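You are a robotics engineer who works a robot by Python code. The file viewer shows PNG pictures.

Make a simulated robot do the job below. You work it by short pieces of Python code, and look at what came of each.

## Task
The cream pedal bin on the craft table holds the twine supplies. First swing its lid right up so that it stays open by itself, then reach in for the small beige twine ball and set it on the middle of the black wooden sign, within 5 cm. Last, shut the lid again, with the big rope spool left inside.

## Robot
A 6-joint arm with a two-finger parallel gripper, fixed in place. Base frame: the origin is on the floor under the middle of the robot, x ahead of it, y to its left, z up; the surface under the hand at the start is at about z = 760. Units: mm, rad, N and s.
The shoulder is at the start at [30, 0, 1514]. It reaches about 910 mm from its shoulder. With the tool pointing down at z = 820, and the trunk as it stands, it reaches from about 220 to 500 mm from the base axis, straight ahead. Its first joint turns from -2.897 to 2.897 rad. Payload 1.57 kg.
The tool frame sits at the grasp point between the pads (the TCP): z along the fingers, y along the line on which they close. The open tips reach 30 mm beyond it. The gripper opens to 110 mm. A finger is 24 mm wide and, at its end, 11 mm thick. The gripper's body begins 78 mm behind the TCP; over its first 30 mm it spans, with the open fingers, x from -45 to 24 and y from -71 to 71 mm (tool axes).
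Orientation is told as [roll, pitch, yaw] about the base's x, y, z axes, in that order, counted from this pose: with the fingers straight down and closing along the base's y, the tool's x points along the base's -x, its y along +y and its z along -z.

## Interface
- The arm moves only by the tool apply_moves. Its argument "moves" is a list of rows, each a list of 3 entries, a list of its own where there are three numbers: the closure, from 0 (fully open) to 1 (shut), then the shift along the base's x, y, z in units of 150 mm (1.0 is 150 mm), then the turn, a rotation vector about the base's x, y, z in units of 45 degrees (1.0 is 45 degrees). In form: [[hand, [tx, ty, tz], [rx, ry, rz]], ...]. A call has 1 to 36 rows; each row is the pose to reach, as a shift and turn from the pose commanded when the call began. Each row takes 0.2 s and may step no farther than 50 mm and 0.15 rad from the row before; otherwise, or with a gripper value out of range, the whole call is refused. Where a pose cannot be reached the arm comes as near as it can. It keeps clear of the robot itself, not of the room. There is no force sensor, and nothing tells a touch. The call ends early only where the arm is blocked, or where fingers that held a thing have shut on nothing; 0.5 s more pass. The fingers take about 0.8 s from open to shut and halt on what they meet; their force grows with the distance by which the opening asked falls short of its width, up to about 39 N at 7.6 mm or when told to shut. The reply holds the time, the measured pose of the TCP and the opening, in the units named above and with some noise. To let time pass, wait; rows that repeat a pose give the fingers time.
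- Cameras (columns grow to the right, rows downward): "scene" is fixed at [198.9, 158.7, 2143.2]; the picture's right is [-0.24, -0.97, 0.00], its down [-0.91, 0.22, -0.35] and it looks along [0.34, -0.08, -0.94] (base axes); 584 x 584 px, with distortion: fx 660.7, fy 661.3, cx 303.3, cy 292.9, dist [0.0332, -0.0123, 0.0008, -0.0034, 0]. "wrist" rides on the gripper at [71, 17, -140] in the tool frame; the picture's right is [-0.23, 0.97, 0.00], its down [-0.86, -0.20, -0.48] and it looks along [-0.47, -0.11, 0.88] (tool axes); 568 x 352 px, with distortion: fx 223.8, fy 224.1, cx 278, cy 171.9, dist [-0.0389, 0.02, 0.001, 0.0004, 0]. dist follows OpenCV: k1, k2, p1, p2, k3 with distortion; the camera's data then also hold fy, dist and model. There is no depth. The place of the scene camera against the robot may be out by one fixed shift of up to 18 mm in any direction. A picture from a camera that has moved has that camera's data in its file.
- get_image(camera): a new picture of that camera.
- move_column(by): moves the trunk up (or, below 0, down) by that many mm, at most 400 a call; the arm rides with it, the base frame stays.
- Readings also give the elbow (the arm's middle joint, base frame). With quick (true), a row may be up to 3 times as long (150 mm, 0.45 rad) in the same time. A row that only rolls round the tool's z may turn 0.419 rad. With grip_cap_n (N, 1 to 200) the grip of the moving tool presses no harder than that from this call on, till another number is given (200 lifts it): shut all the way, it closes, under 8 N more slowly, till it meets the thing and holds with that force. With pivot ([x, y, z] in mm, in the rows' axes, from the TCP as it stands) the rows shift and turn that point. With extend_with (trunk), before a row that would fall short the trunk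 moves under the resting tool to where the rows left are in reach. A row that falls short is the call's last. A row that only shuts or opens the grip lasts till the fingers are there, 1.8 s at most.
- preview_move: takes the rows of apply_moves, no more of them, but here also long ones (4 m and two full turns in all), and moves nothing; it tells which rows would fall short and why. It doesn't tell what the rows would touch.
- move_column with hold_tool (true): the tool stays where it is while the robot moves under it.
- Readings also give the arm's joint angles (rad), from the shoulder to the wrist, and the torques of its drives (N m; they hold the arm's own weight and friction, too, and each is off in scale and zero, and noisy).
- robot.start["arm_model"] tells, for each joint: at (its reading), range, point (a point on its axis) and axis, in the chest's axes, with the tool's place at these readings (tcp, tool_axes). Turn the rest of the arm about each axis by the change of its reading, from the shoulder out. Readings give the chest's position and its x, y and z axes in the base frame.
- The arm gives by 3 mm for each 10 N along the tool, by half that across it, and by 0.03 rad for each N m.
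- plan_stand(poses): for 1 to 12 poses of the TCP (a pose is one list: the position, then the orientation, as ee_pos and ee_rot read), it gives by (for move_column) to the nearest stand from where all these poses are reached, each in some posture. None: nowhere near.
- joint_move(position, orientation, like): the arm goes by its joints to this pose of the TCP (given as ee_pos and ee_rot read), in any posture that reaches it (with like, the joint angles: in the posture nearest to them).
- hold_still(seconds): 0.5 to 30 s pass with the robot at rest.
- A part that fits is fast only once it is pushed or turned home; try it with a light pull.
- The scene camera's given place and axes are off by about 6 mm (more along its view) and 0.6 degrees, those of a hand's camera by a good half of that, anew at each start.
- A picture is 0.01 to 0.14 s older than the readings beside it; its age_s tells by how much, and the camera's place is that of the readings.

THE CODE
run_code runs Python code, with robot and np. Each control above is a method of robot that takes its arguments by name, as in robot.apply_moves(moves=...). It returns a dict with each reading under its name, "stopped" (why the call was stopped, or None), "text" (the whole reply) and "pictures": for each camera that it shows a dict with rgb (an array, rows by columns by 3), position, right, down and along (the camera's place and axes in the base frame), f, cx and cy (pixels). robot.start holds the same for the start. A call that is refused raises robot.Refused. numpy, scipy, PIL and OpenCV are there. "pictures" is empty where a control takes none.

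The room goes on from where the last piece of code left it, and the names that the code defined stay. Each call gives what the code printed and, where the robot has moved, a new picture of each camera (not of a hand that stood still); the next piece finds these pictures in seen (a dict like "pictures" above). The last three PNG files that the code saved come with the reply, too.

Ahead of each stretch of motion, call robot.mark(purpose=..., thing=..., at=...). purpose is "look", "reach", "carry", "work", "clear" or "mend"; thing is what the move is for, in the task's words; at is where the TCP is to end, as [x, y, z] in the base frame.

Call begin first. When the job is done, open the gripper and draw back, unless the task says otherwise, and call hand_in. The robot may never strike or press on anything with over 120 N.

Request:
begin()

```text
The code runs in /workdir/runs/start0.
time: 0.0
ee_pos: [431.2, -58.3, 1543.4]
ee_rot: [0.0, 0.0, 0.0]
finger_gap: 109.9
joint angles: [0.145, 0.164, 0.0, 1.71, -0.438, 1.506, -0.585]
joint torques: [-0.31, -11.35, 0.28, -7.12, 0.05, 0.01, -0.12]
elbow: [118.2, -12.1, 1849.1]
trunk travel left (down, up): [-507.0, 83.0]
chest position: [0.7, -0.7, 1514.0]
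chest axes: [[1.0, 0.0, 0.0], [0.0, 1.0, 0.0], [0.0, 0.0, 1.0]]
at 0 s; pictures: scene, wrist
```

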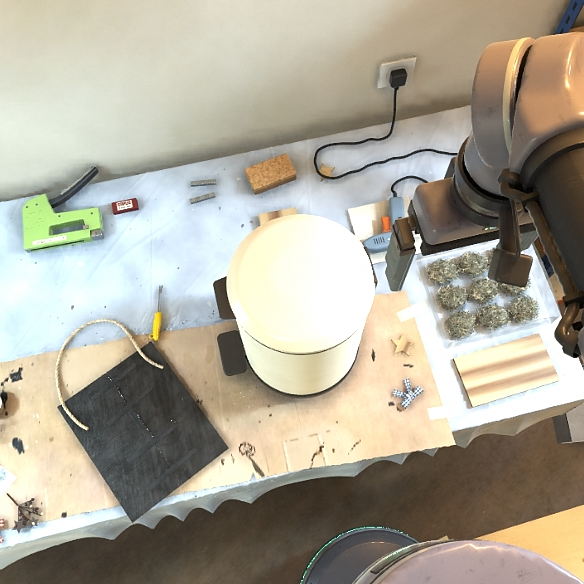

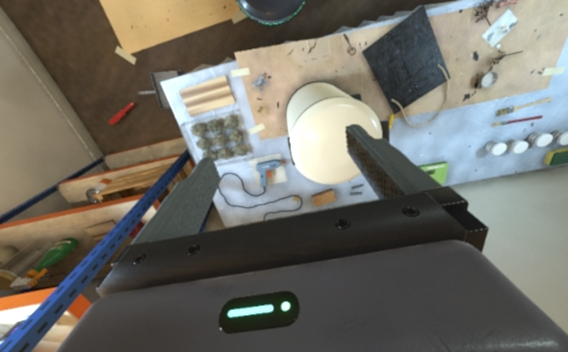

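```python
import numpy as np, cv2
from PIL import Image
s=robot.start
for k,v in s.items():
    if k not in ('pictures',): print(k, v)
for c,p in s['pictures'].items():
    print(c,{k:v for k,v in p.items() if k!='rgb'})
sc=s['pictures']['scene']; wr=s['pictures']['wrist']
def crop(p,x0,y0,x1,y1,k,name):
    im=Image.fromarray(p['rgb'] if isinstance(p,dict) else p).crop((x0,y0,x1,y1))
    im=im.resize((int((x1-x0)*k),int((y1-y0)*k)),Image.LANCZOS); im.save(name)
crop(sc,190,180,410,420,4.5,'a.png')
crop(wr,260,0,470,210,5,'b.png')
crop(sc,0,0,584,584,2,'c.png')
```

```text
stopped None
text time: 0.0
ee_pos: [431.2, -58.3, 1543.4]
ee_rot: [0.0, 0.0, 0.0]
finger_gap: 109.9
joint angles: [0.145, 0.164, 0.0, 1.71, -0.438, 1.506, -0.585]
joint torques: [-0.31, -11.35, 0.28, -7.12, 0.05, 0.01, -0.12]
elbow: [118.2, -12.1, 1849.1]
trunk travel left (down, up): [-507.0, 83.0]
chest position: [0.7, -0.7, 1514.0]
chest axes: [[1.0, 0.0, 0.0], [0.0, 1.0, 0.0], [0.0, 0.0, 1.0]]
time 0.0
ee_pos [431.2, -58.3, 1543.4]
ee_rot [0.0, 0.0, 0.0]
finger_gap 109.9
joint angles [0.145, 0.164, 0.0, 1.71, -0.438, 1.506, -0.585]
joint torques [-0.31, -11.35, 0.28, -7.12, 0.05, 0.01, -0.12]
elbow [118.2, -12.1, 1849.1]
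trunk travel left (down, up) [-507.0, 83.0]
chest position [0.7, -0.7, 1514.0]
chest axes [[1.0, 0.0, 0.0], [0.0, 1.0, 0.0], [0.0, 0.0, 1.0]]
arm_model {'at': [0.14573, 0.16458, 0.0, 1.70955, -0.43825, 1.50587, -0.58399], 'range': [[-2.86234, 2.86234], [-1.46608, 2.05949], [0.0, 0.0], [0.03491, 2.56563], [-2.86234, 2.86234], [-2.86234, 2.86234], [-3.00197, 3.00197]], 'point': [[30.0, 0.0, -161.9], [30.0, 0.0, 0.0], [46.7, -2.4, 101.6], [121.3, -13.4, 332.6], [227.8, -29.0, 337.1], [431.2, -58.9, 272.8], [431.2, -58.9, 202.8]], 'axis': [[0.0, 0.0, -1.0], [0.1452, 0.9894, 0.0], [0.0, 0.0, 0.0], [0.1452, 0.9894, 0.0], [0.9442, -0.1386, -0.2988], [0.4775, 0.7224, -0.5002], [0.0001, 0.0, -1.0]], 'slides': [False, False, False, False, False, False, False], 'tcp': [431.2, -58.9, 29.8], 'tool_axes': [[-1.0, -0.0001, -0.0001], [-0.0001, 1.0, 0.0], [0.0001, 0.0, -1.0]]}
scene {'position': array([ 198.9,  158.7, 2143.2]), 'right': array([-0.2375, -0.9714,  0.    ]), 'down': array([-0.9084,  0.2221, -0.3541]), 'along': array([ 0.344 , -0.0841, -0.9352]), 'f': 660.7, 'cx': 303.3, 'cy': 292.9, 'fy': 661.3, 'dist': array([ 0.0332, -0.0123,  0.0008, -0.0034,  0.    ]), 'model': 'radial', 'age_s': 0.066}
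wrist {'position': array([ 358.3,  -42.7, 1684. ]), 'right': array([2.255e-01, 9.743e-01, 2.000e-04]), 'down': array([ 0.855 , -0.198 ,  0.4793]), 'along': array([ 0.467 , -0.108 , -0.8776]), 'f': 223.8, 'cx': 278.0, 'cy': 171.9, 'fy': 224.1, 'dist': array([-0.0389,  0.02  ,  0.001 ,  0.0004,  0.    ]), 'model': 'radial', 'age_s': 0.027}
at 0 s; pictures: a.png, b.png, c.png
```

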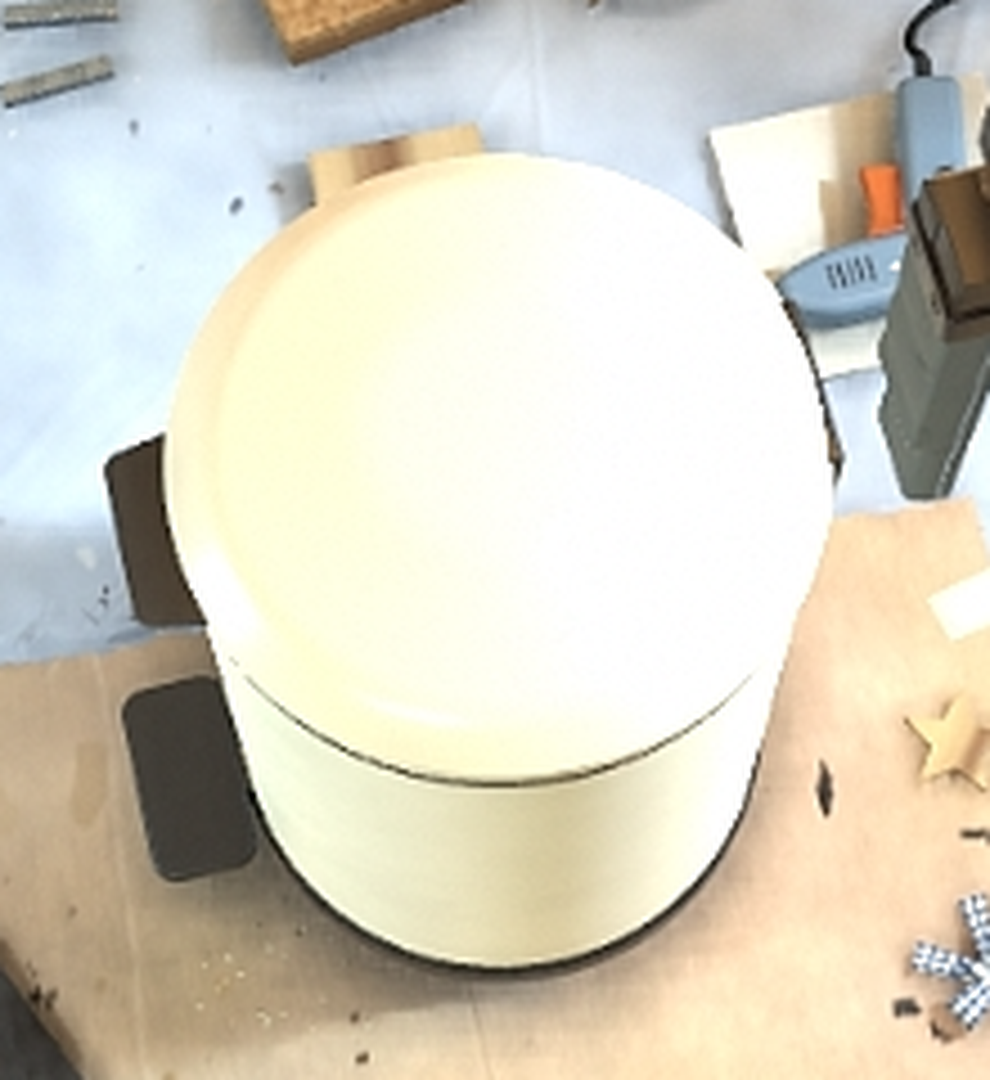

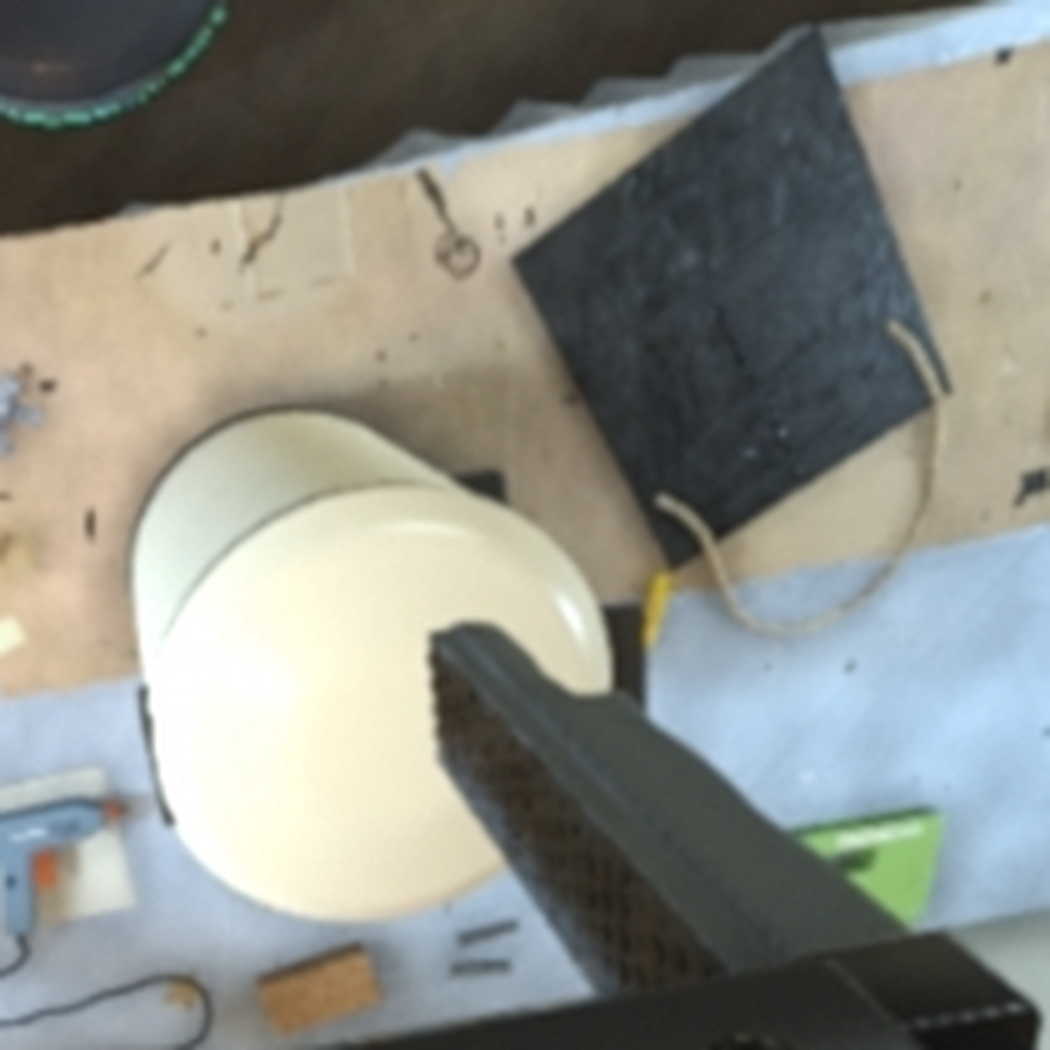

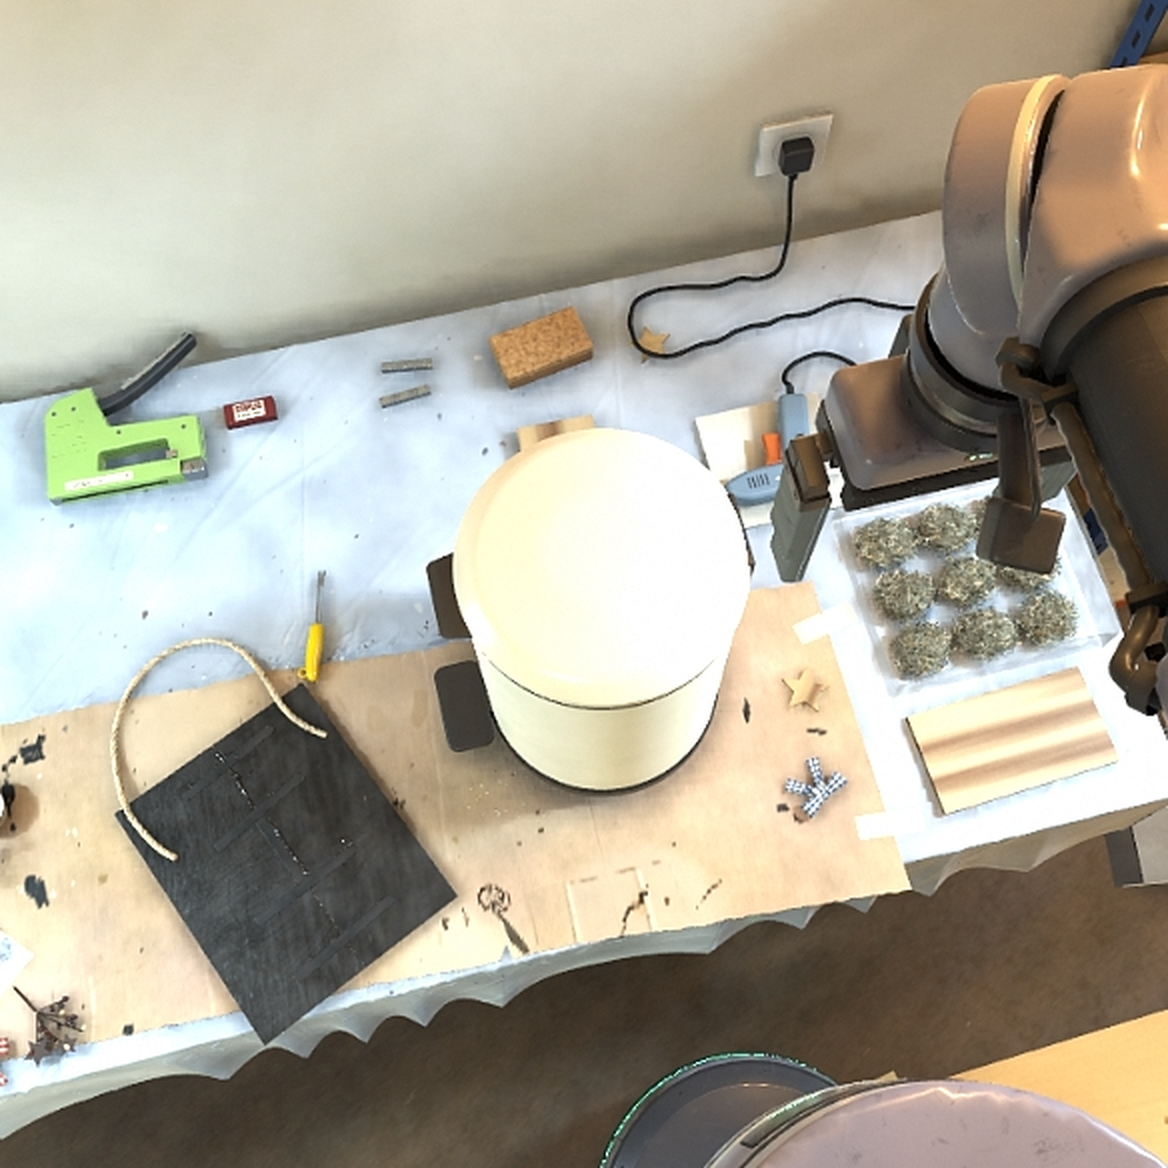

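```python
def K(p): return np.array([[p['f'],0,p['cx']],[0,p['fy'],p['cy']],[0,0,1.]])
def Rc(p):
    R=np.array([p['right'],p['down'],p['along']],float)
    u,_,vt=np.linalg.svd(R); return u@vt
def ray(p,u,v):
    n=cv2.undistortPointsIter(np.array([[[u,v]]],float),K(p),np.array(p['dist'],float),None,None,(3,100,1e-9))[0,0]
    d=Rc(p).T@np.array([n[0],n[1],1]); return np.array(p['position'],float),d/np.linalg.norm(d)
def onz(p,u,v,z):
    o,d=ray(p,u,v); return o+d*(z-o[2])/d[2]
def proj(p,X):
    X=np.atleast_2d(np.array(X,float)); Y=(Rc(p)@(X-p['position']).T).T
    return cv2.projectPoints(Y,np.zeros(3),np.zeros(3),K(p),np.array(p['dist'],float))[0][:,0]
def tri(*obs):
    A=np.zeros((3,3));b=np.zeros(3);rs=[]
    for p,u,v in obs:
        o,d=ray(p,u,v);M=np.eye(3)-np.outer(d,d);A+=M;b+=M@o;rs.append((o,M))
    X=np.linalg.solve(A,b); return X.round(1),[round(np.linalg.norm(M@(X-o)),1) for o,M in rs]
np.set_printoptions(suppress=True,precision=3,linewidth=150)
A=lambda x,y:(sc,190+x/4.5-.5,180+y/4.5-.5)
B=lambda x,y:(wr,260+x/5-.5,y/5-.5)
C=lambda x,y:(sc,x/2-.5,y/2-.5)
print('sign c1',tri(C(457,895),B(513,260)))
print('sign c2',tri(C(266,1044),B(815,25)))
print('sign c3',tri(C(116,813),B(952,390)))
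print('sign c4',tri(C(303,683),B(675,570)))
print('rope end',tri(C(325,735),B(660,498)),tri(C(176,857),B(890,323)))
print('tab near corner',tri(A(135,622),B(642,605)))
print('hinge near',tri(A(840,470),B(142,688)))
print('hinge far',tri(A(785,298),B(168,825)))
print('pedal near',tri(A(160,882),B(502,472)))
print('ring',tri(C(493,898),B(458,255)))
print('staple',tri(C(405,396),B(488,934)),tri(C(406,366),B(480,968)))
print('spot',tri(C(746,711),B(90,523)))
```

```text
sign c1 (array([426.7, 268.5, 723.8]), [np.float64(4.8), np.float64(4.8)])
sign c2 (array([326.9, 482. , 728.5]), [np.float64(3.2), np.float64(3.2)])
sign c3 (array([593.1, 597.2, 744.5]), [np.float64(4.1), np.float64(4.1)])
sign c4 (array([689.1, 384.2, 744.7]), [np.float64(5.7), np.float64(5.7)])
rope end (array([625.3, 370.6, 745.7]), [np.float64(5.8), np.float64(5.8)]) (array([531.1, 540.9, 749.4]), [np.float64(4.4), np.float64(4.4)])
tab near corner (array([ 582.6,  211. , 1087.4]), [np.float64(4.9), np.float64(4.9)])
hinge near (array([ 578.2,  -64.5, 1074.9]), [np.float64(0.2), np.float64(0.2)])
hinge far (array([ 653.8,  -63.7, 1089.1]), [np.float64(6.6), np.float64(6.6)])
pedal near (array([573.6, 242.3, 752.3]), [np.float64(6.9), np.float64(6.9)])
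ring (array([416.3, 233.2, 705.1]), [np.float64(3.8), np.float64(3.8)])
staple (array([1007.2,  205.9,  759.2]), [np.float64(8.1), np.float64(8.1)]) (array([1048.8,  197. ,  755.3]), [np.float64(8.0), np.float64(8.0)])
spot (array([562.8, -94.3, 652.1]), [np.float64(4.0), np.float64(4.0)])
at 0 s; pictures: none, as the robot has not moved
```

```python
from scipy.optimize import least_squares
for nm,a,b in [('c1',C(457,895),B(513,260)),('c2',C(266,1044),B(815,25)),('c3',C(116,813),B(952,390)),('c4',C(303,683),B(675,570)),('ring',C(493,898),B(458,255)),('st',C(405,396),B(488,934)),('spot',C(746,711),B(90,523))]:
    print(nm,onz(*a,760).round(1),onz(*b,760).round(1))
def circ(P):
    P=np.array(P)[:,:2]
    r=least_squares(lambda q:np.linalg.norm(P-q[:2],axis=1)-q[2],[*P.mean(0),100]); return r.x.round(1),np.abs(r.fun).max().round(1)
foot=[A(255,822),A(290,880),A(350,935),A(420,968),A(500,980),A(580,968),A(660,925),A(720,865),A(755,790)]
print('foot',circ([onz(*a,760) for a in foot]))
seam=[A(235,662),A(280,708),A(350,752),A(420,776),A(500,784),A(580,774),A(660,745),A(720,706),A(752,675)]
out=[A(165,470),A(180,365),A(235,268),A(320,202),A(400,168),A(500,153),A(600,168),A(690,210),A(770,285),A(822,390),A(835,480),A(180,560)]
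wseam=[B(162,640),B(200,578),B(250,530),B(320,495),B(400,483),B(450,488)]
wout=[B(153,720),B(170,815),B(230,885),B(300,915),B(370,921),B(450,905),B(612,680),B(598,600),B(550,535)]
for z in (1000,1030,1060,1080,1100,1120):
    print(z,'seam',circ([onz(*a,z) for a in seam]),'out',circ([onz(*a,z) for a in out]),'wseam',circ([onz(*a,z) for a in wseam]),'wout',circ([onz(*a,z) for a in wout]))
```

```text
c1 [416.4 264.2 760. ] [428.6 258.4 760. ]
c2 [321.1 473.6 760. ] [330.8 466.  760. ]
c3 [584.6 591.7 760. ] [593.4 587.7 760. ]
c4 [677.8 381.7 760. ] [689.7 377.9 760. ]
ring [404.6 229.  760. ] [416.4 219.1 760. ]
st [998.4 209.3 760. ] [1015.4  202.9  760. ]
spot [532.9 -77.  760. ] [544.9 -87.9 760. ]
foot (array([604.9,  65.6, 127.7]), np.float64(0.7))
1000 seam (array([640.9,  56. , 137.1]), np.float64(0.3)) out (array([645.7,  55.3, 138.5]), np.float64(1.3)) wseam (array([657.1,  74.7, 146.6]), np.float64(0.4)) wout (array([665.9,  80.3, 150.7]), np.float64(1.6))
1030 seam (array([629.3,  58.7, 133.5]), np.float64(0.3)) out (array([634. ,  58. , 134.9]), np.float64(1.2)) wseam (array([644. ,  69.5, 140.2]), np.float64(0.4)) wout (array([652.4,  75. , 144.1]), np.float64(1.5))
1060 seam (array([617.7,  61.4, 129.9]), np.float64(0.3)) out (array([622.2,  60.7, 131.2]), np.float64(1.2)) wseam (array([630.9,  64.4, 133.7]), np.float64(0.4)) wout (array([638.9,  69.6, 137.5]), np.float64(1.4))
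1080 seam (array([610. ,  63.2, 127.5]), np.float64(0.3)) out (array([614.4,  62.5, 128.8]), np.float64(1.2)) wseam (array([622.2,  61. , 129.5]), np.float64(0.3)) wout (array([629.9,  66. , 133.1]), np.float64(1.4))
1100 seam (array([602.3,  65. , 125.1]), np.float64(0.3)) out (array([606.6,  64.4, 126.4]), np.float64(1.2)) wseam (array([613.4,  57.5, 125.2]), np.float64(0.3)) wout (array([620.9,  62.4, 128.7]), np.float64(1.3))
1120 seam (array([594.5,  66.8, 122.7]), np.float64(0.3)) out (array([598.8,  66.2, 124. ]), np.float64(1.1)) wseam (array([604.7,  54.1, 120.9]), np.float64(0.3)) wout (array([612. ,  58.8, 124.3]), np.float64(1.3))
at 0 s; pictures: none, as the robot has not moved
```

```python
from scipy.spatial.transform import Rotation as Rot, Slerp
for z in (1090,1100):
    print(z,'tab',[onz(*a,z).round(1) for a in (A(104,462),A(135,622),A(163,435),A(203,622),B(642,605),B(645,705))])
    print('hinge',[onz(*a,z).round(1) for a in (A(842,465),A(785,298),B(142,688),B(168,825))])
print('pedal',[onz(*a,780).round(1) for a in (A(118,698),A(160,885),A(255,868),A(215,675))])
am=s['arm_model']
q0=np.array(am['at']);PT=np.array(am['point']);AX=np.array(am['axis']);RNG=np.array(am['range'])
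R0=np.diag([-1.,1,-1])
def fk(q,chest=(0.7,-0.7,1514)):
    R=np.eye(3);t=np.zeros(3);pts=[]
    for i in range(7):
        pts.append(R@PT[i]+t+chest)
        if i==2: continue
        Ri=Rot.from_rotvec(AX[i]/np.linalg.norm(AX[i])*(q[i]-q0[i])).as_matrix()
        t=t+R@(PT[i]-Ri@PT[i]);R=R@Ri
    return R@np.array(am['tcp'])+t+chest,R@np.array(am['tool_axes']).T,np.array(pts)
def rpy2R(r): return Rot.from_euler('xyz',r).as_matrix()@R0
def R2rpy(R): return Rot.from_matrix(R@R0.T).as_euler('xyz')
IDX=[0,1,3,4,5,6]
def ik(p,R,qs,cz):
    def f(x):
        q=np.zeros(7);q[IDX]=x;pp,RR,_=fk(q,np.array([.7,-.7,cz]))
        return np.r_[pp-p,200*Rot.from_matrix(RR@R.T).as_rotvec()]
    r=least_squares(f,np.clip(np.array(qs)[IDX],RNG[IDX,0]+1e-3,RNG[IDX,1]-1e-3),bounds=(RNG[IDX,0],RNG[IDX,1]))
    q=np.zeros(7);q[IDX]=r.x;return q,np.linalg.norm(r.fun)
H=np.array([615,-70,1095.])
def lidpose(th,beta=45,r=285,dx=-20):
    Ro=Rot.from_euler('y',-beta,degrees=True).as_matrix()@R0
    Rx=Rot.from_euler('x',th-90,degrees=True).as_matrix()
    return H+Rx@np.array([dx,0,r]),Rx@Ro
for cz in (1400,1300,1200):
  for beta in (45,60):
    q=q0.copy();print('cz',cz,'beta',beta)
    for th in (110,90,60,30,0):
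        p,R=lidpose(th,beta);q,e=ik(p,R,q,cz);print(th,q.round(2),round(e,1),fk(q,np.array([0,0,cz]))[2][[3,5]].round().tolist())
```

```text
1090 tab [array([ 642.3,  210.1, 1090. ]), array([ 576.5,  211.1, 1090. ]), array([ 647.8,  186.2, 1090. ]), array([ 570.4,  186.5, 1090. ]), array([ 586.9,  210.3, 1090. ]), array([ 646.2,  212. , 1090. ])]
hinge [array([ 574.4,  -62.6, 1090. ]), array([ 646.9,  -60.3, 1090. ]), array([ 572.9,  -63.9, 1090. ]), array([ 660.1,  -66.4, 1090. ])]
1100 tab [array([ 638. ,  209.6, 1100. ]), array([ 572.9,  210.6, 1100. ]), array([ 643.6,  185.9, 1100. ]), array([ 566.9,  186.3, 1100. ]), array([ 583.,  206., 1100.]), array([ 641.3,  207.7, 1100. ])]
hinge [array([ 570.8,  -60.5, 1100. ]), array([ 642.6,  -58.2, 1100. ]), array([ 569.3,  -63.6, 1100. ]), array([ 655.,  -66., 1100.])]
pedal [array([652. , 241.8, 780. ]), array([557.8, 240.1, 780. ]), array([555.1, 195.4, 780. ]), array([652.2, 194.5, 780. ])]
cz 1400 beta 45
110 [ 0.52  0.45  0.    1.79  1.01  0.75 -1.5 ] 0.0 [[188.0, -91.0, 1693.0], [422.0, -226.0, 1524.0]]
90 [ 0.17  0.27  0.    1.97  0.75  0.2  -0.96] 0.0 [[156.0, -22.0, 1721.0], [422.0, -69.0, 1552.0]]
60 [-0.39  0.44  0.    1.94  1.84 -0.74 -1.55] 0.0 [[196.0, 67.0, 1695.0], [422.0, 159.0, 1491.0]]
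30 [-0.69  0.96  0.    1.58  2.05 -1.4  -1.42] 0.0 [[263.0, 194.0, 1566.0], [422.0, 326.0, 1323.0]]
0 [-0.78  1.66  0.    0.86  2.18 -1.91 -1.58] 0.0 [[271.0, 238.0, 1332.0], [422.0, 388.0, 1095.0]]
cz 1400 beta 60
110 [ 0.53  0.44  0.    2.    1.7   0.78 -2.18] 0.0 [[184.0, -91.0, 1695.0], [384.0, -208.0, 1477.0]]
90 [ 0.19  0.28  0.    2.17  2.56  0.44 -2.91] 0.0 [[156.0, -25.0, 1720.0], [384.0, -69.0, 1502.0]]
60 [-0.09  0.32  0.    2.02  2.61  0.04 -3.  ] 90.3 [[172.0, 13.0, 1715.0], [425.0, 36.0, 1522.0]]
30 [-0.67  0.93  0.    1.82  1.66 -1.39 -1.1 ] 0.0 [[262.0, 185.0, 1576.0], [384.0, 283.0, 1298.0]]
0 [-0.76  1.52  0.    1.26  1.85 -1.78 -1.36] 0.0 [[279.0, 238.0, 1379.0], [384.0, 337.0, 1095.0]]
cz 1300 beta 45
110 [ 0.52  0.33  0.    1.63  0.68  0.91 -1.17] 0.0 [[157.0, -73.0, 1613.0], [422.0, -226.0, 1524.0]]
90 [ 0.17  0.16  0.    1.78  0.17  0.51 -0.52] 0.0 [[119.0, -16.0, 1633.0], [422.0, -69.0, 1552.0]]
60 [-0.39  0.29  0.    1.81 -1.37  0.82  0.75] 0.0 [[152.0, 49.0, 1619.0], [422.0, 159.0, 1491.0]]
30 [-0.69  0.76  0.    1.61 -1.83  1.43  0.72] 0.0 [[232.0, 168.0, 1524.0], [422.0, 326.0, 1323.0]]
0 [-0.78  1.36  0.    1.19 -2.19  1.91  0.36] 0.0 [[274.0, 241.0, 1336.0], [422.0, 388.0, 1095.0]]
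cz 1300 beta 60
110 [ 0.53  0.27  0.    1.89  1.33  0.73 -1.7 ] 0.0 [[139.0, -64.0, 1621.0], [384.0, -208.0, 1477.0]]
90 [ 0.19  0.1   0.    2.02  1.66  0.2  -1.86] 0.0 [[101.0, -14.0, 1638.0], [384.0, -69.0, 1502.0]]
60 [-0.36  0.23  0.    2.05  1.49 -0.69 -1.36] 0.0 [[137.0, 40.0, 1626.0], [384.0, 134.0, 1447.0]]
30 [-0.67  0.69  0.    1.86  1.72 -1.32 -1.33] 0.0 [[223.0, 154.0, 1541.0], [384.0, 283.0, 1298.0]]
0 [-0.76  1.24  0.    1.51  1.85 -1.77 -1.39] 0.0 [[274.0, 232.0, 1375.0], [384.0, 337.0, 1095.0]]
cz 1200 beta 45
110 [ 0.52  0.29  0.    1.37  0.43  1.15 -0.96] 0.0 [[146.0, -67.0, 1518.0], [422.0, -226.0, 1524.0]]
90 [ 0.17  0.13  0.    1.51 -0.04  0.86 -0.49] 0.0 [[109.0, -14.0, 1536.0], [422.0, -69.0, 1552.0]]
60 [-0.39  0.21  0.    1.59 -1.16  1.01  0.34] 0.0 [[129.0, 40.0, 1528.0], [422.0, 159.0, 1491.0]]
30 [-0.69  0.6   0.    1.54 -1.77  1.48  0.46] 0.0 [[202.0, 143.0, 1463.0], [422.0, 326.0, 1323.0]]
0 [-0.78  1.11  0.    1.35 -2.19  1.91  0.28] 0.0 [[261.0, 228.0, 1319.0], [422.0, 388.0, 1095.0]]
cz 1200 beta 60
110 [ 0.53  0.18  0.    1.68  0.93  0.81 -1.25] 0.0 [[113.0, -49.0, 1531.0], [384.0, -208.0, 1477.0]]
90 [ 0.19  0.02  0.    1.79  0.44  0.38 -0.7 ] 0.0 [[74.0, -9.0, 1542.0], [384.0, -69.0, 1502.0]]
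60 [-0.36  0.11  0.    1.87 -1.53  0.68  0.87] 0.0 [[98.0, 26.0, 1537.0], [384.0, 134.0, 1447.0]]
30 [-0.67  0.49  0.    1.82 -2.03  1.28  0.82] 0.0 [[182.0, 121.0, 1485.0], [384.0, 283.0, 1298.0]]
0 [-0.76  0.99  0.    1.66 -2.35  1.73  0.57] 0.0 [[253.0, 212.0, 1357.0], [384.0, 337.0, 1095.0]]
at 0 s; pictures: none, as the robot has not moved
```

```python
robot.mark(purpose='reach',thing='lid of the cream pedal bin',at=[431,-58,1260])
r=robot.move_column(by=-284)
print(r['text'])
```

```text
time: 4.0
ee_pos: [430.3, -57.9, 1260.1]
ee_rot: [0.0, 0.0, 0.0]
finger_gap: 109.9
joint angles: [0.145, 0.164, 0.0, 1.709, -0.438, 1.506, -0.583]
joint torques: [-0.23, -10.92, 0.39, -7.0, 0.12, -0.05, -0.1]
elbow: [122.4, -13.7, 1561.6]
trunk travel left (down, up): [-223.0, 367.0]
chest position: [0.9, -0.2, 1230.9]
chest axes: [[1.0, 0.0, 0.0], [0.0, 1.0, 0.0], [0.0, 0.0, 1.0]]
at 4 s; pictures: scene, wrist
```

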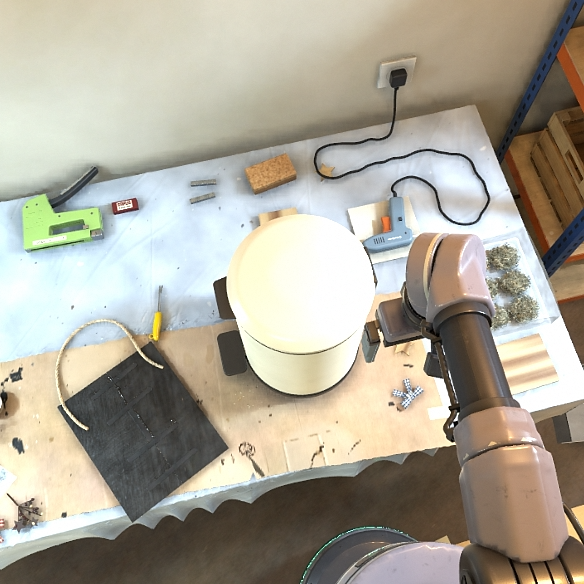

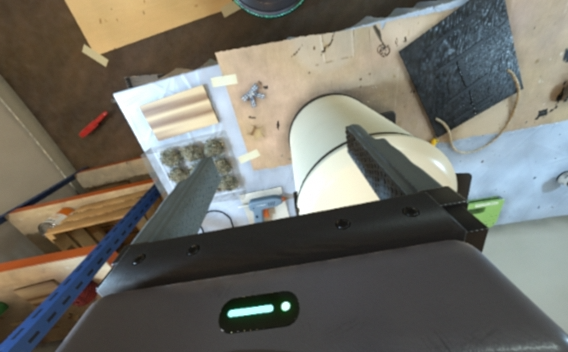

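```python
w1=seen['wrist'];s1=seen['scene'];last=r
print({k:v for k,v in w1.items() if k!='rgb'})
crop(w1,275,75,495,235,6,'a.png')
crop(w1,360,0,568,150,6,'b.png')
```

```text
{'position': array([ 359.3,  -42.8, 1400. ]), 'right': array([0.226, 0.974, 0.001]), 'down': array([ 0.855, -0.199,  0.48 ]), 'along': array([ 0.468, -0.107, -0.877]), 'f': 223.8, 'cx': 278.0, 'cy': 171.9, 'fy': 224.1, 'dist': array([-0.039,  0.02 ,  0.001,  0.   ,  0.   ]), 'model': 'radial', 'age_s': 0.034}
at 4 s; pictures: a.png, b.png
```

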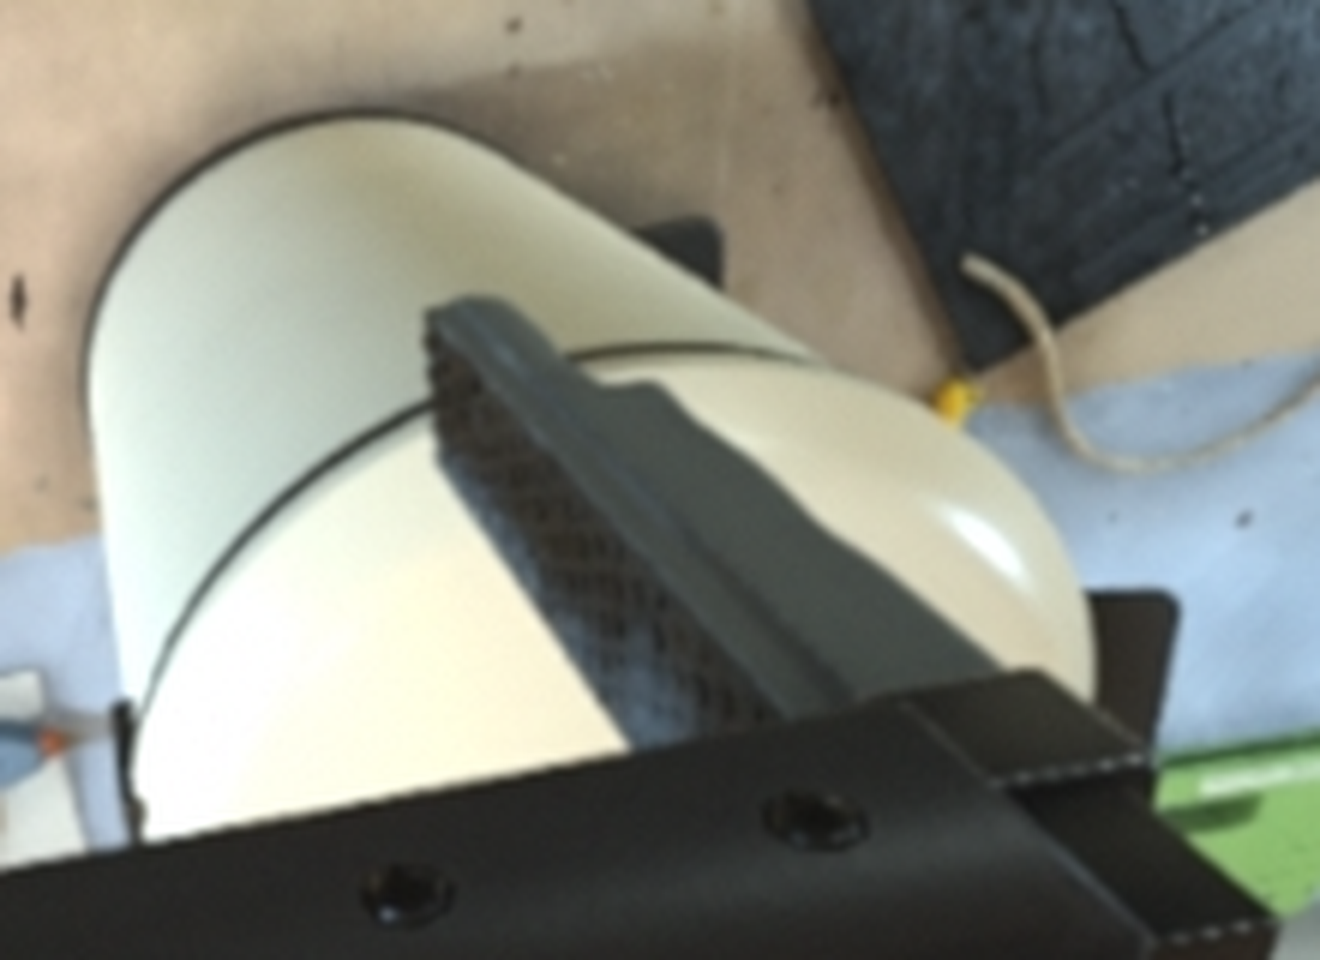

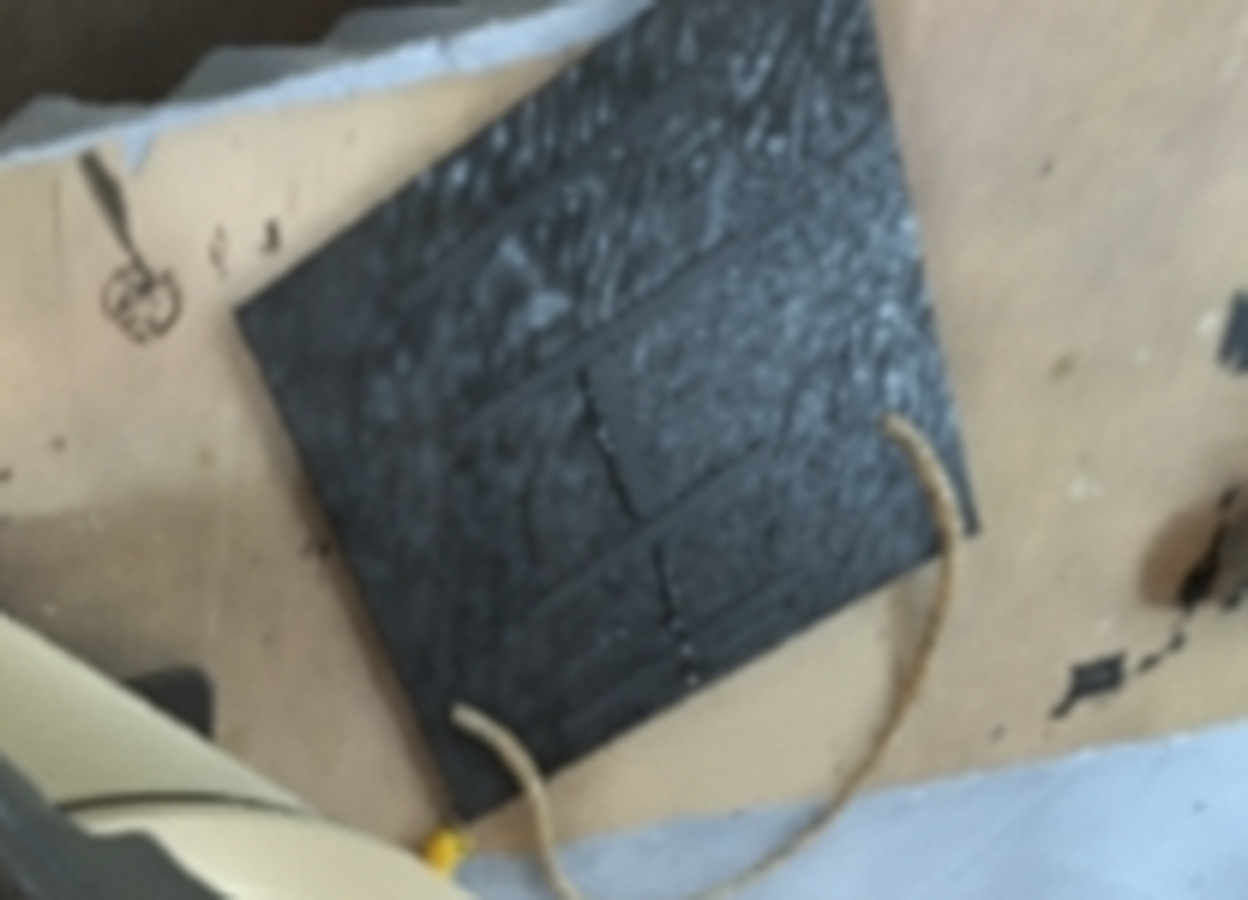

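```python
D=lambda x,y:(w1,275+x/6-.5,75+y/6-.5)
E=lambda x,y:(w1,360+x/6-.5,y/6-.5)
print('tab corner',tri(D(1182,590),B(644,604)))
print('hinge near',tri(D(112,702),B(138,686)))
print('c1',tri(E(235,312),B(513,260)),'c3',tri(E(982,535),B(952,390)),'c4',tri(E(462,826),B(675,570)))
print('ring',tri(E(141,302),B(458,255)),'spot',tri(D(18,297),B(90,523)))
print('rope',tri(E(455,712),B(660,498)),tri(E(886,424),B(890,323)))
seam1=[D(150,690),D(190,610),D(250,530),D(330,462),D(420,408),D(580,357),D(680,346),D(780,354)]
foot1=[D(85,370),D(100,295),D(150,215),D(220,152),D(300,116),D(370,108),D(420,118)]
print('foot',circ([onz(*a,760) for a in foot1]))
for z in (1080,1090,1100,1110):
    print(z,circ([onz(*a,z) for a in seam1]),circ([onz(*a,z) for a in wseam]),onz(*D(1182,590),z),onz(*D(1155,760),z),onz(*D(1085,590),z),onz(*D(112,702),z),onz(*D(128,835),z))
```

```text
tab corner (array([ 576.5,  200.1, 1116.2]), [np.float64(0.0), np.float64(0.0)])
hinge near (array([ 577.3,  -66.2, 1073.3]), [np.float64(0.3), np.float64(0.3)])
c1 (array([429. , 259. , 758.1]), [np.float64(0.3), np.float64(0.3)]) c3 (array([589.4, 572.5, 781.4]), [np.float64(1.5), np.float64(1.5)]) c4 (array([689.9, 376. , 762.3]), [np.float64(1.4), np.float64(1.4)])
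ring (array([416.6, 219.7, 757.9]), [np.float64(0.0), np.float64(0.0)]) spot (array([546.4, -87.6, 753.4]), [np.float64(0.6), np.float64(0.6)])
rope (array([623.9, 358.9, 773.5]), [np.float64(0.7), np.float64(0.7)]) (array([531.9, 524.1, 777.3]), [np.float64(1.8), np.float64(1.8)])
foot (array([618.8,  61.2, 126.9]), np.float64(1.2))
1080 (array([631.9,  65.4, 133.9]), np.float64(0.3)) (array([622.2,  61. , 129.5]), np.float64(0.3)) [ 604.266  231.081 1080.   ] [ 664.263  233.792 1080.   ] [ 598.123  204.516 1080.   ] [ 572.862  -65.36  1080.   ] [ 621.235  -70.003 1080.   ]
1090 (array([623.3,  62. , 129.7]), np.float64(0.3)) (array([617.8,  59.2, 127.3]), np.float64(0.3)) [ 596.611  222.523 1090.   ] [ 654.733  225.149 1090.   ] [ 590.66   196.787 1090.   ] [ 566.188  -64.655 1090.   ] [ 613.049  -69.152 1090.   ]
1100 (array([614.8,  58.7, 125.5]), np.float64(0.3)) (array([613.4,  57.5, 125.2]), np.float64(0.3)) [ 588.956  213.964 1100.   ] [ 645.203  216.505 1100.   ] [ 583.197  189.058 1100.   ] [ 559.514  -63.95  1100.   ] [ 604.864  -68.302 1100.   ]
1110 (array([606.3,  55.3, 121.3]), np.float64(0.3)) (array([609. ,  55.8, 123. ]), np.float64(0.3)) [ 581.3    205.405 1110.   ] [ 635.673  207.862 1110.   ] [ 575.733  181.33  1110.   ] [ 552.841  -63.245 1110.   ] [ 596.678  -67.452 1110.   ]
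at 4 s; pictures: none, as the robot has not moved
```

```python
from scipy.interpolate import CubicSpline, PchipInterpolator
from scipy.spatial.transform import RotationSpline
cmd={'p':np.array([431.2,-58.3,1259.4]),'R':R0.copy(),'g':0.0}
G=lambda gap:float(np.clip(1-gap/110,0,1))
def path(wps,vmax=40,wmax=0.12,ease=True):
    """wps: list of (p,R,g) after the commanded pose -> smooth list of poses"""
    W=[(cmd['p'],cmd['R'],cmd['g'])]+list(wps)
    P=np.array([w[0] for w in W],float);RR=Rot.from_matrix(np.array([w[1] for w in W]));g=np.array([w[2] for w in W])
    d=[max(np.linalg.norm(P[i+1]-P[i])/vmax,(RR[i+1]*RR[i].inv()).magnitude()/wmax,.2) for i in range(len(W)-1)]
    t=np.r_[0,np.cumsum(d)]
    sp=CubicSpline(t,P,bc_type='natural');sr=CubicSpline(t,(RR*RR[0].inv()).as_rotvec(),bc_type='natural');sg=PchipInterpolator(t,g)
    tt=np.linspace(0,t[-1],600);pp=sp(tt);rr=Rot.from_rotvec(sr(tt))
    ds=np.maximum(np.linalg.norm(np.diff(pp,axis=0),axis=1)/vmax,(rr[1:]*rr[:-1].inv()).magnitude()/wmax)+1e-6
    S=np.r_[0,np.cumsum(ds)]
    n=1
    while True:
        v=np.minimum(1,np.minimum(np.arange(1,n+1)/2.5,np.arange(n,0,-1)/3.5)) if ease else np.ones(n)
        if v.sum()>=S[-1]:break
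        n+=1
    ts=np.interp(np.cumsum(v)/v.sum()*S[-1],S,tt)
    return [(sp(x),(Rot.from_rotvec(sr(x))*RR[0]).as_matrix(),float(np.clip(sg(x),0,1))) for x in ts]
def rows(ps): return [[g,((p-cmd['p'])/150).tolist(),(Rot.from_matrix(R@cmd['R'].T).as_rotvec()/(np.pi/4)).tolist()] for p,R,g in ps]
def go(ps,**k):
    global last
    r=robot.apply_moves(moves=rows(ps),**k);last=r
    cmd.update(p=np.array(ps[-1][0]),R=ps[-1][1],g=ps[-1][2])
    print(r['text']);print('cmd',cmd['p'].round(1),R2rpy(cmd['R']).round(3),'stopped',r['stopped'])
    return r
def box(x,y,z,st=8):
    a=[np.linspace(l,h,max(2,int((h-l)/st)+1)) for l,h in (x,y,z)]
    return np.array(np.meshgrid(*a)).reshape(3,-1).T
def handpts(g):
    h=55*(1-g)
    return {'fing':np.r_[box((-12,12),(h,h+11),(0,30),4),box((-12,12),(-h-11,-h),(0,30),4),box((-12,12),(h,h+16),(-78,0)),box((-12,12),(-h-16,-h),(-78,0))],
      'body':np.r_[box((-45,24),(-71,71),(-108,-78)),box((-48,40),(-65,65),(-150,-108))],
      'cam':box((50,95),(-8,42),(-170,-120)),'wrist':box((-45,45),(-45,45),(-280,-150))}
BC=np.array([615,59.]);BR=127
def dsolid(X,top=1135):
    a=np.linalg.norm(X[:,:2]-BC,axis=1)-BR;b=X[:,2]-top
    return np.where((a>0)&(b>0),np.hypot(a,b),np.maximum(a,b)).min()
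def check(ps,dist=dsolid,cz=None):
    q=np.array(last['joint angles']);cz=cz or last['chest position'][2]
    for p,R,g in ps:
        q,e=ik(p,R,q,cz)
        print(p.round(),q[IDX].round(2),round(e),{k:int(dist(v@R.T+p)) for k,v in handpts(g).items()})
Rg=lidpose(0,45)[1]
pg=np.array([612,198,1108.])-30*Rg[:,2]
ppre=pg-55*Rg[:,2]
Rm=Slerp([0,1],Rot.from_matrix([R0,Rg]))(0.6).as_matrix()
ps=path([(np.array([460,165,1185.]),Rm,G(70)),(ppre,Rg,G(50))])
check(ps);print(robot.preview_move(moves=rows(ps))['text'])
```

```text
[ 431.  -47. 1257.] [ 0.09  0.15  1.75 -0.46  1.46 -0.52] 0 {'fing': 102, 'body': 198, 'cam': 266, 'wrist': 271}
[ 431.  -25. 1251.] [-0.01  0.12  1.8  -0.52  1.38 -0.38] 0 {'fing': 92, 'body': 187, 'cam': 256, 'wrist': 262}
[ 431.    2. 1244.] [-0.14  0.11  1.86 -0.62  1.32 -0.21] 0 {'fing': 82, 'body': 175, 'cam': 245, 'wrist': 250}
[ 431.   29. 1237.] [-0.28  0.12  1.89 -0.74  1.29 -0.05] 0 {'fing': 73, 'body': 163, 'cam': 235, 'wrist': 239}
[ 433.   56. 1229.] [-0.4   0.15  1.91 -0.87  1.29  0.11] 0 {'fing': 66, 'body': 154, 'cam': 228, 'wrist': 229}
[ 435.   81. 1221.] [-0.52  0.2   1.91 -1.    1.32  0.23] 0 {'fing': 61, 'body': 149, 'cam': 222, 'wrist': 222}
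[ 439.  105. 1212.] [-0.62  0.27  1.9  -1.12  1.37  0.33] 0 {'fing': 56, 'body': 146, 'cam': 218, 'wrist': 218}
[ 445.  128. 1203.] [-0.7   0.35  1.87 -1.24  1.43  0.4 ] 0 {'fing': 53, 'body': 145, 'cam': 214, 'wrist': 217}
[ 453.  150. 1193.] [-0.76  0.44  1.83 -1.35  1.5   0.44] 0 {'fing': 50, 'body': 146, 'cam': 210, 'wrist': 217}
[ 463.  170. 1182.] [-0.82  0.54  1.78 -1.46  1.57  0.47] 0 {'fing': 49, 'body': 146, 'cam': 206, 'wrist': 218}
[ 475.  188. 1170.] [-0.85  0.64  1.72 -1.57  1.65  0.47] 0 {'fing': 48, 'body': 147, 'cam': 200, 'wrist': 219}
[ 489.  204. 1158.] [-0.87  0.75  1.66 -1.68  1.72  0.45] 0 {'fing': 47, 'body': 146, 'cam': 194, 'wrist': 218}
[ 505.  220. 1145.] [-0.89  0.86  1.58 -1.8   1.8   0.41] 0 {'fing': 42, 'body': 145, 'cam': 189, 'wrist': 217}
[ 522.  234. 1132.] [-0.89  0.97  1.49 -1.93  1.88  0.36] 0 {'fing': 39, 'body': 143, 'cam': 185, 'wrist': 214}
[ 537.  246. 1120.] [-0.89  1.06  1.4  -2.04  1.94  0.31] 0 {'fing': 42, 'body': 143, 'cam': 182, 'wrist': 212}
[ 547.  254. 1112.] [-0.89  1.13  1.34 -2.11  1.98  0.26] 0 {'fing': 46, 'body': 145, 'cam': 180, 'wrist': 212}
[ 552.  258. 1108.] [-0.89  1.16  1.31 -2.15  2.    0.24] 0 {'fing': 49, 'body': 146, 'cam': 178, 'wrist': 212}
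every row is in reach
at 4 s; pictures: scene, wrist
```

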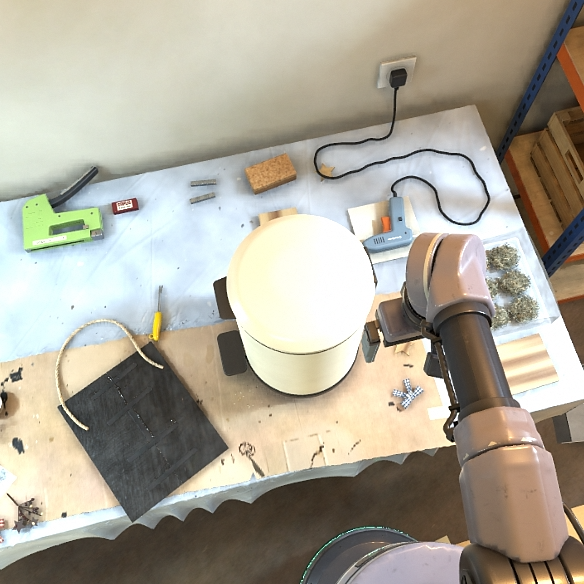

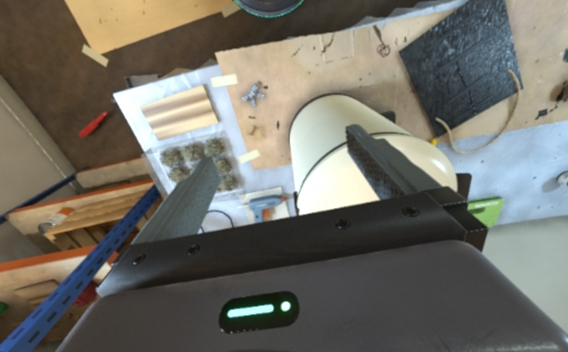

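```python
robot.mark(purpose='reach',thing='lid of the cream pedal bin',at=pg.round().tolist())
go(ps);
```

```text
time: 7.8
ee_pos: [551.7, 258.7, 1107.7]
ee_rot: [-1.568, -0.001, 0.786]
finger_gap: 51.0
joint angles: [-0.888, 1.157, 0.0, 1.316, -2.15, 1.998, 0.246]
joint torques: [-0.23, -21.74, 0.39, -4.93, -0.67, 0.2, -0.09]
elbow: [238.1, 254.1, 1336.5]
joints allow a turn about the tool's z of: [2.618, -3.142]
trunk travel left (down, up): [-223.0, 367.0]
chest position: [0.9, -0.1, 1230.9]
chest axes: [[1.0, 0.0, 0.0], [0.0, 1.0, -0.0001], [0.0, 0.0001, 1.0]]
cmd [ 551.9  258.1 1108. ] [-1.571 -0.     0.785] stopped None
at 8 s; pictures: scene, wrist
```

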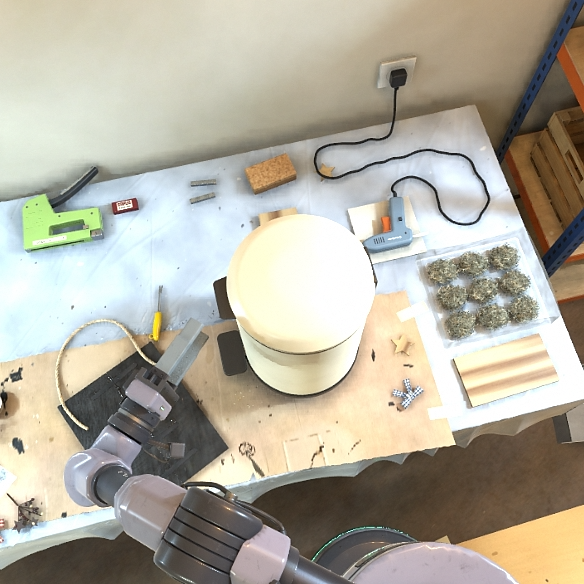

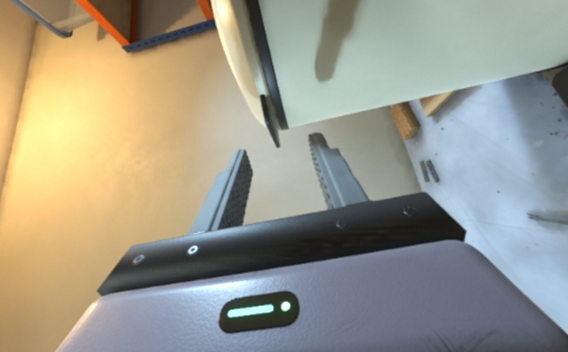

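```python
w2=seen['wrist'];s2=seen['scene']
print({k:v for k,v in w2.items() if k!='rgb'})
crop(w2,200,0,350,170,7,'a.png')
crop(s2,130,260,270,400,7,'b.png')
p=np.array(last['ee_pos']);R=rpy2R(last['ee_rot'])
tips=np.array([[x,y,30] for x in (-12,12) for y in (-36.5,-25.5,25.5,36.5)])@R.T+p
print(((proj(w2,tips)+.5-[200,0])*7).round());print(((proj(s2,tips)+.5-[130,260])*7).round())
```

```text
{'position': array([ 401.9,  305.8, 1090.7]), 'right': array([ 0.161,  0.163, -0.974]), 'down': array([0.265, 0.943, 0.201]), 'along': array([ 0.951, -0.29 ,  0.108]), 'f': 223.8, 'cx': 278.0, 'cy': 171.9, 'fy': 224.1, 'dist': array([-0.039,  0.02 ,  0.001,  0.   ,  0.   ]), 'model': 'radial', 'age_s': 0.049}
[[ 284. 1221.]
 [ 369. 1204.]
 [ 779. 1119.]
 [ 871. 1100.]
 [ 221. 1047.]
 [ 311. 1026.]
 [ 745.  930.]
 [ 842.  909.]]
[[448. 346.]
 [455. 362.]
 [487. 432.]
 [494. 446.]
 [535. 398.]
 [541. 413.]
 [570. 481.]
 [576. 495.]]
at 8 s; pictures: a.png, b.png
```

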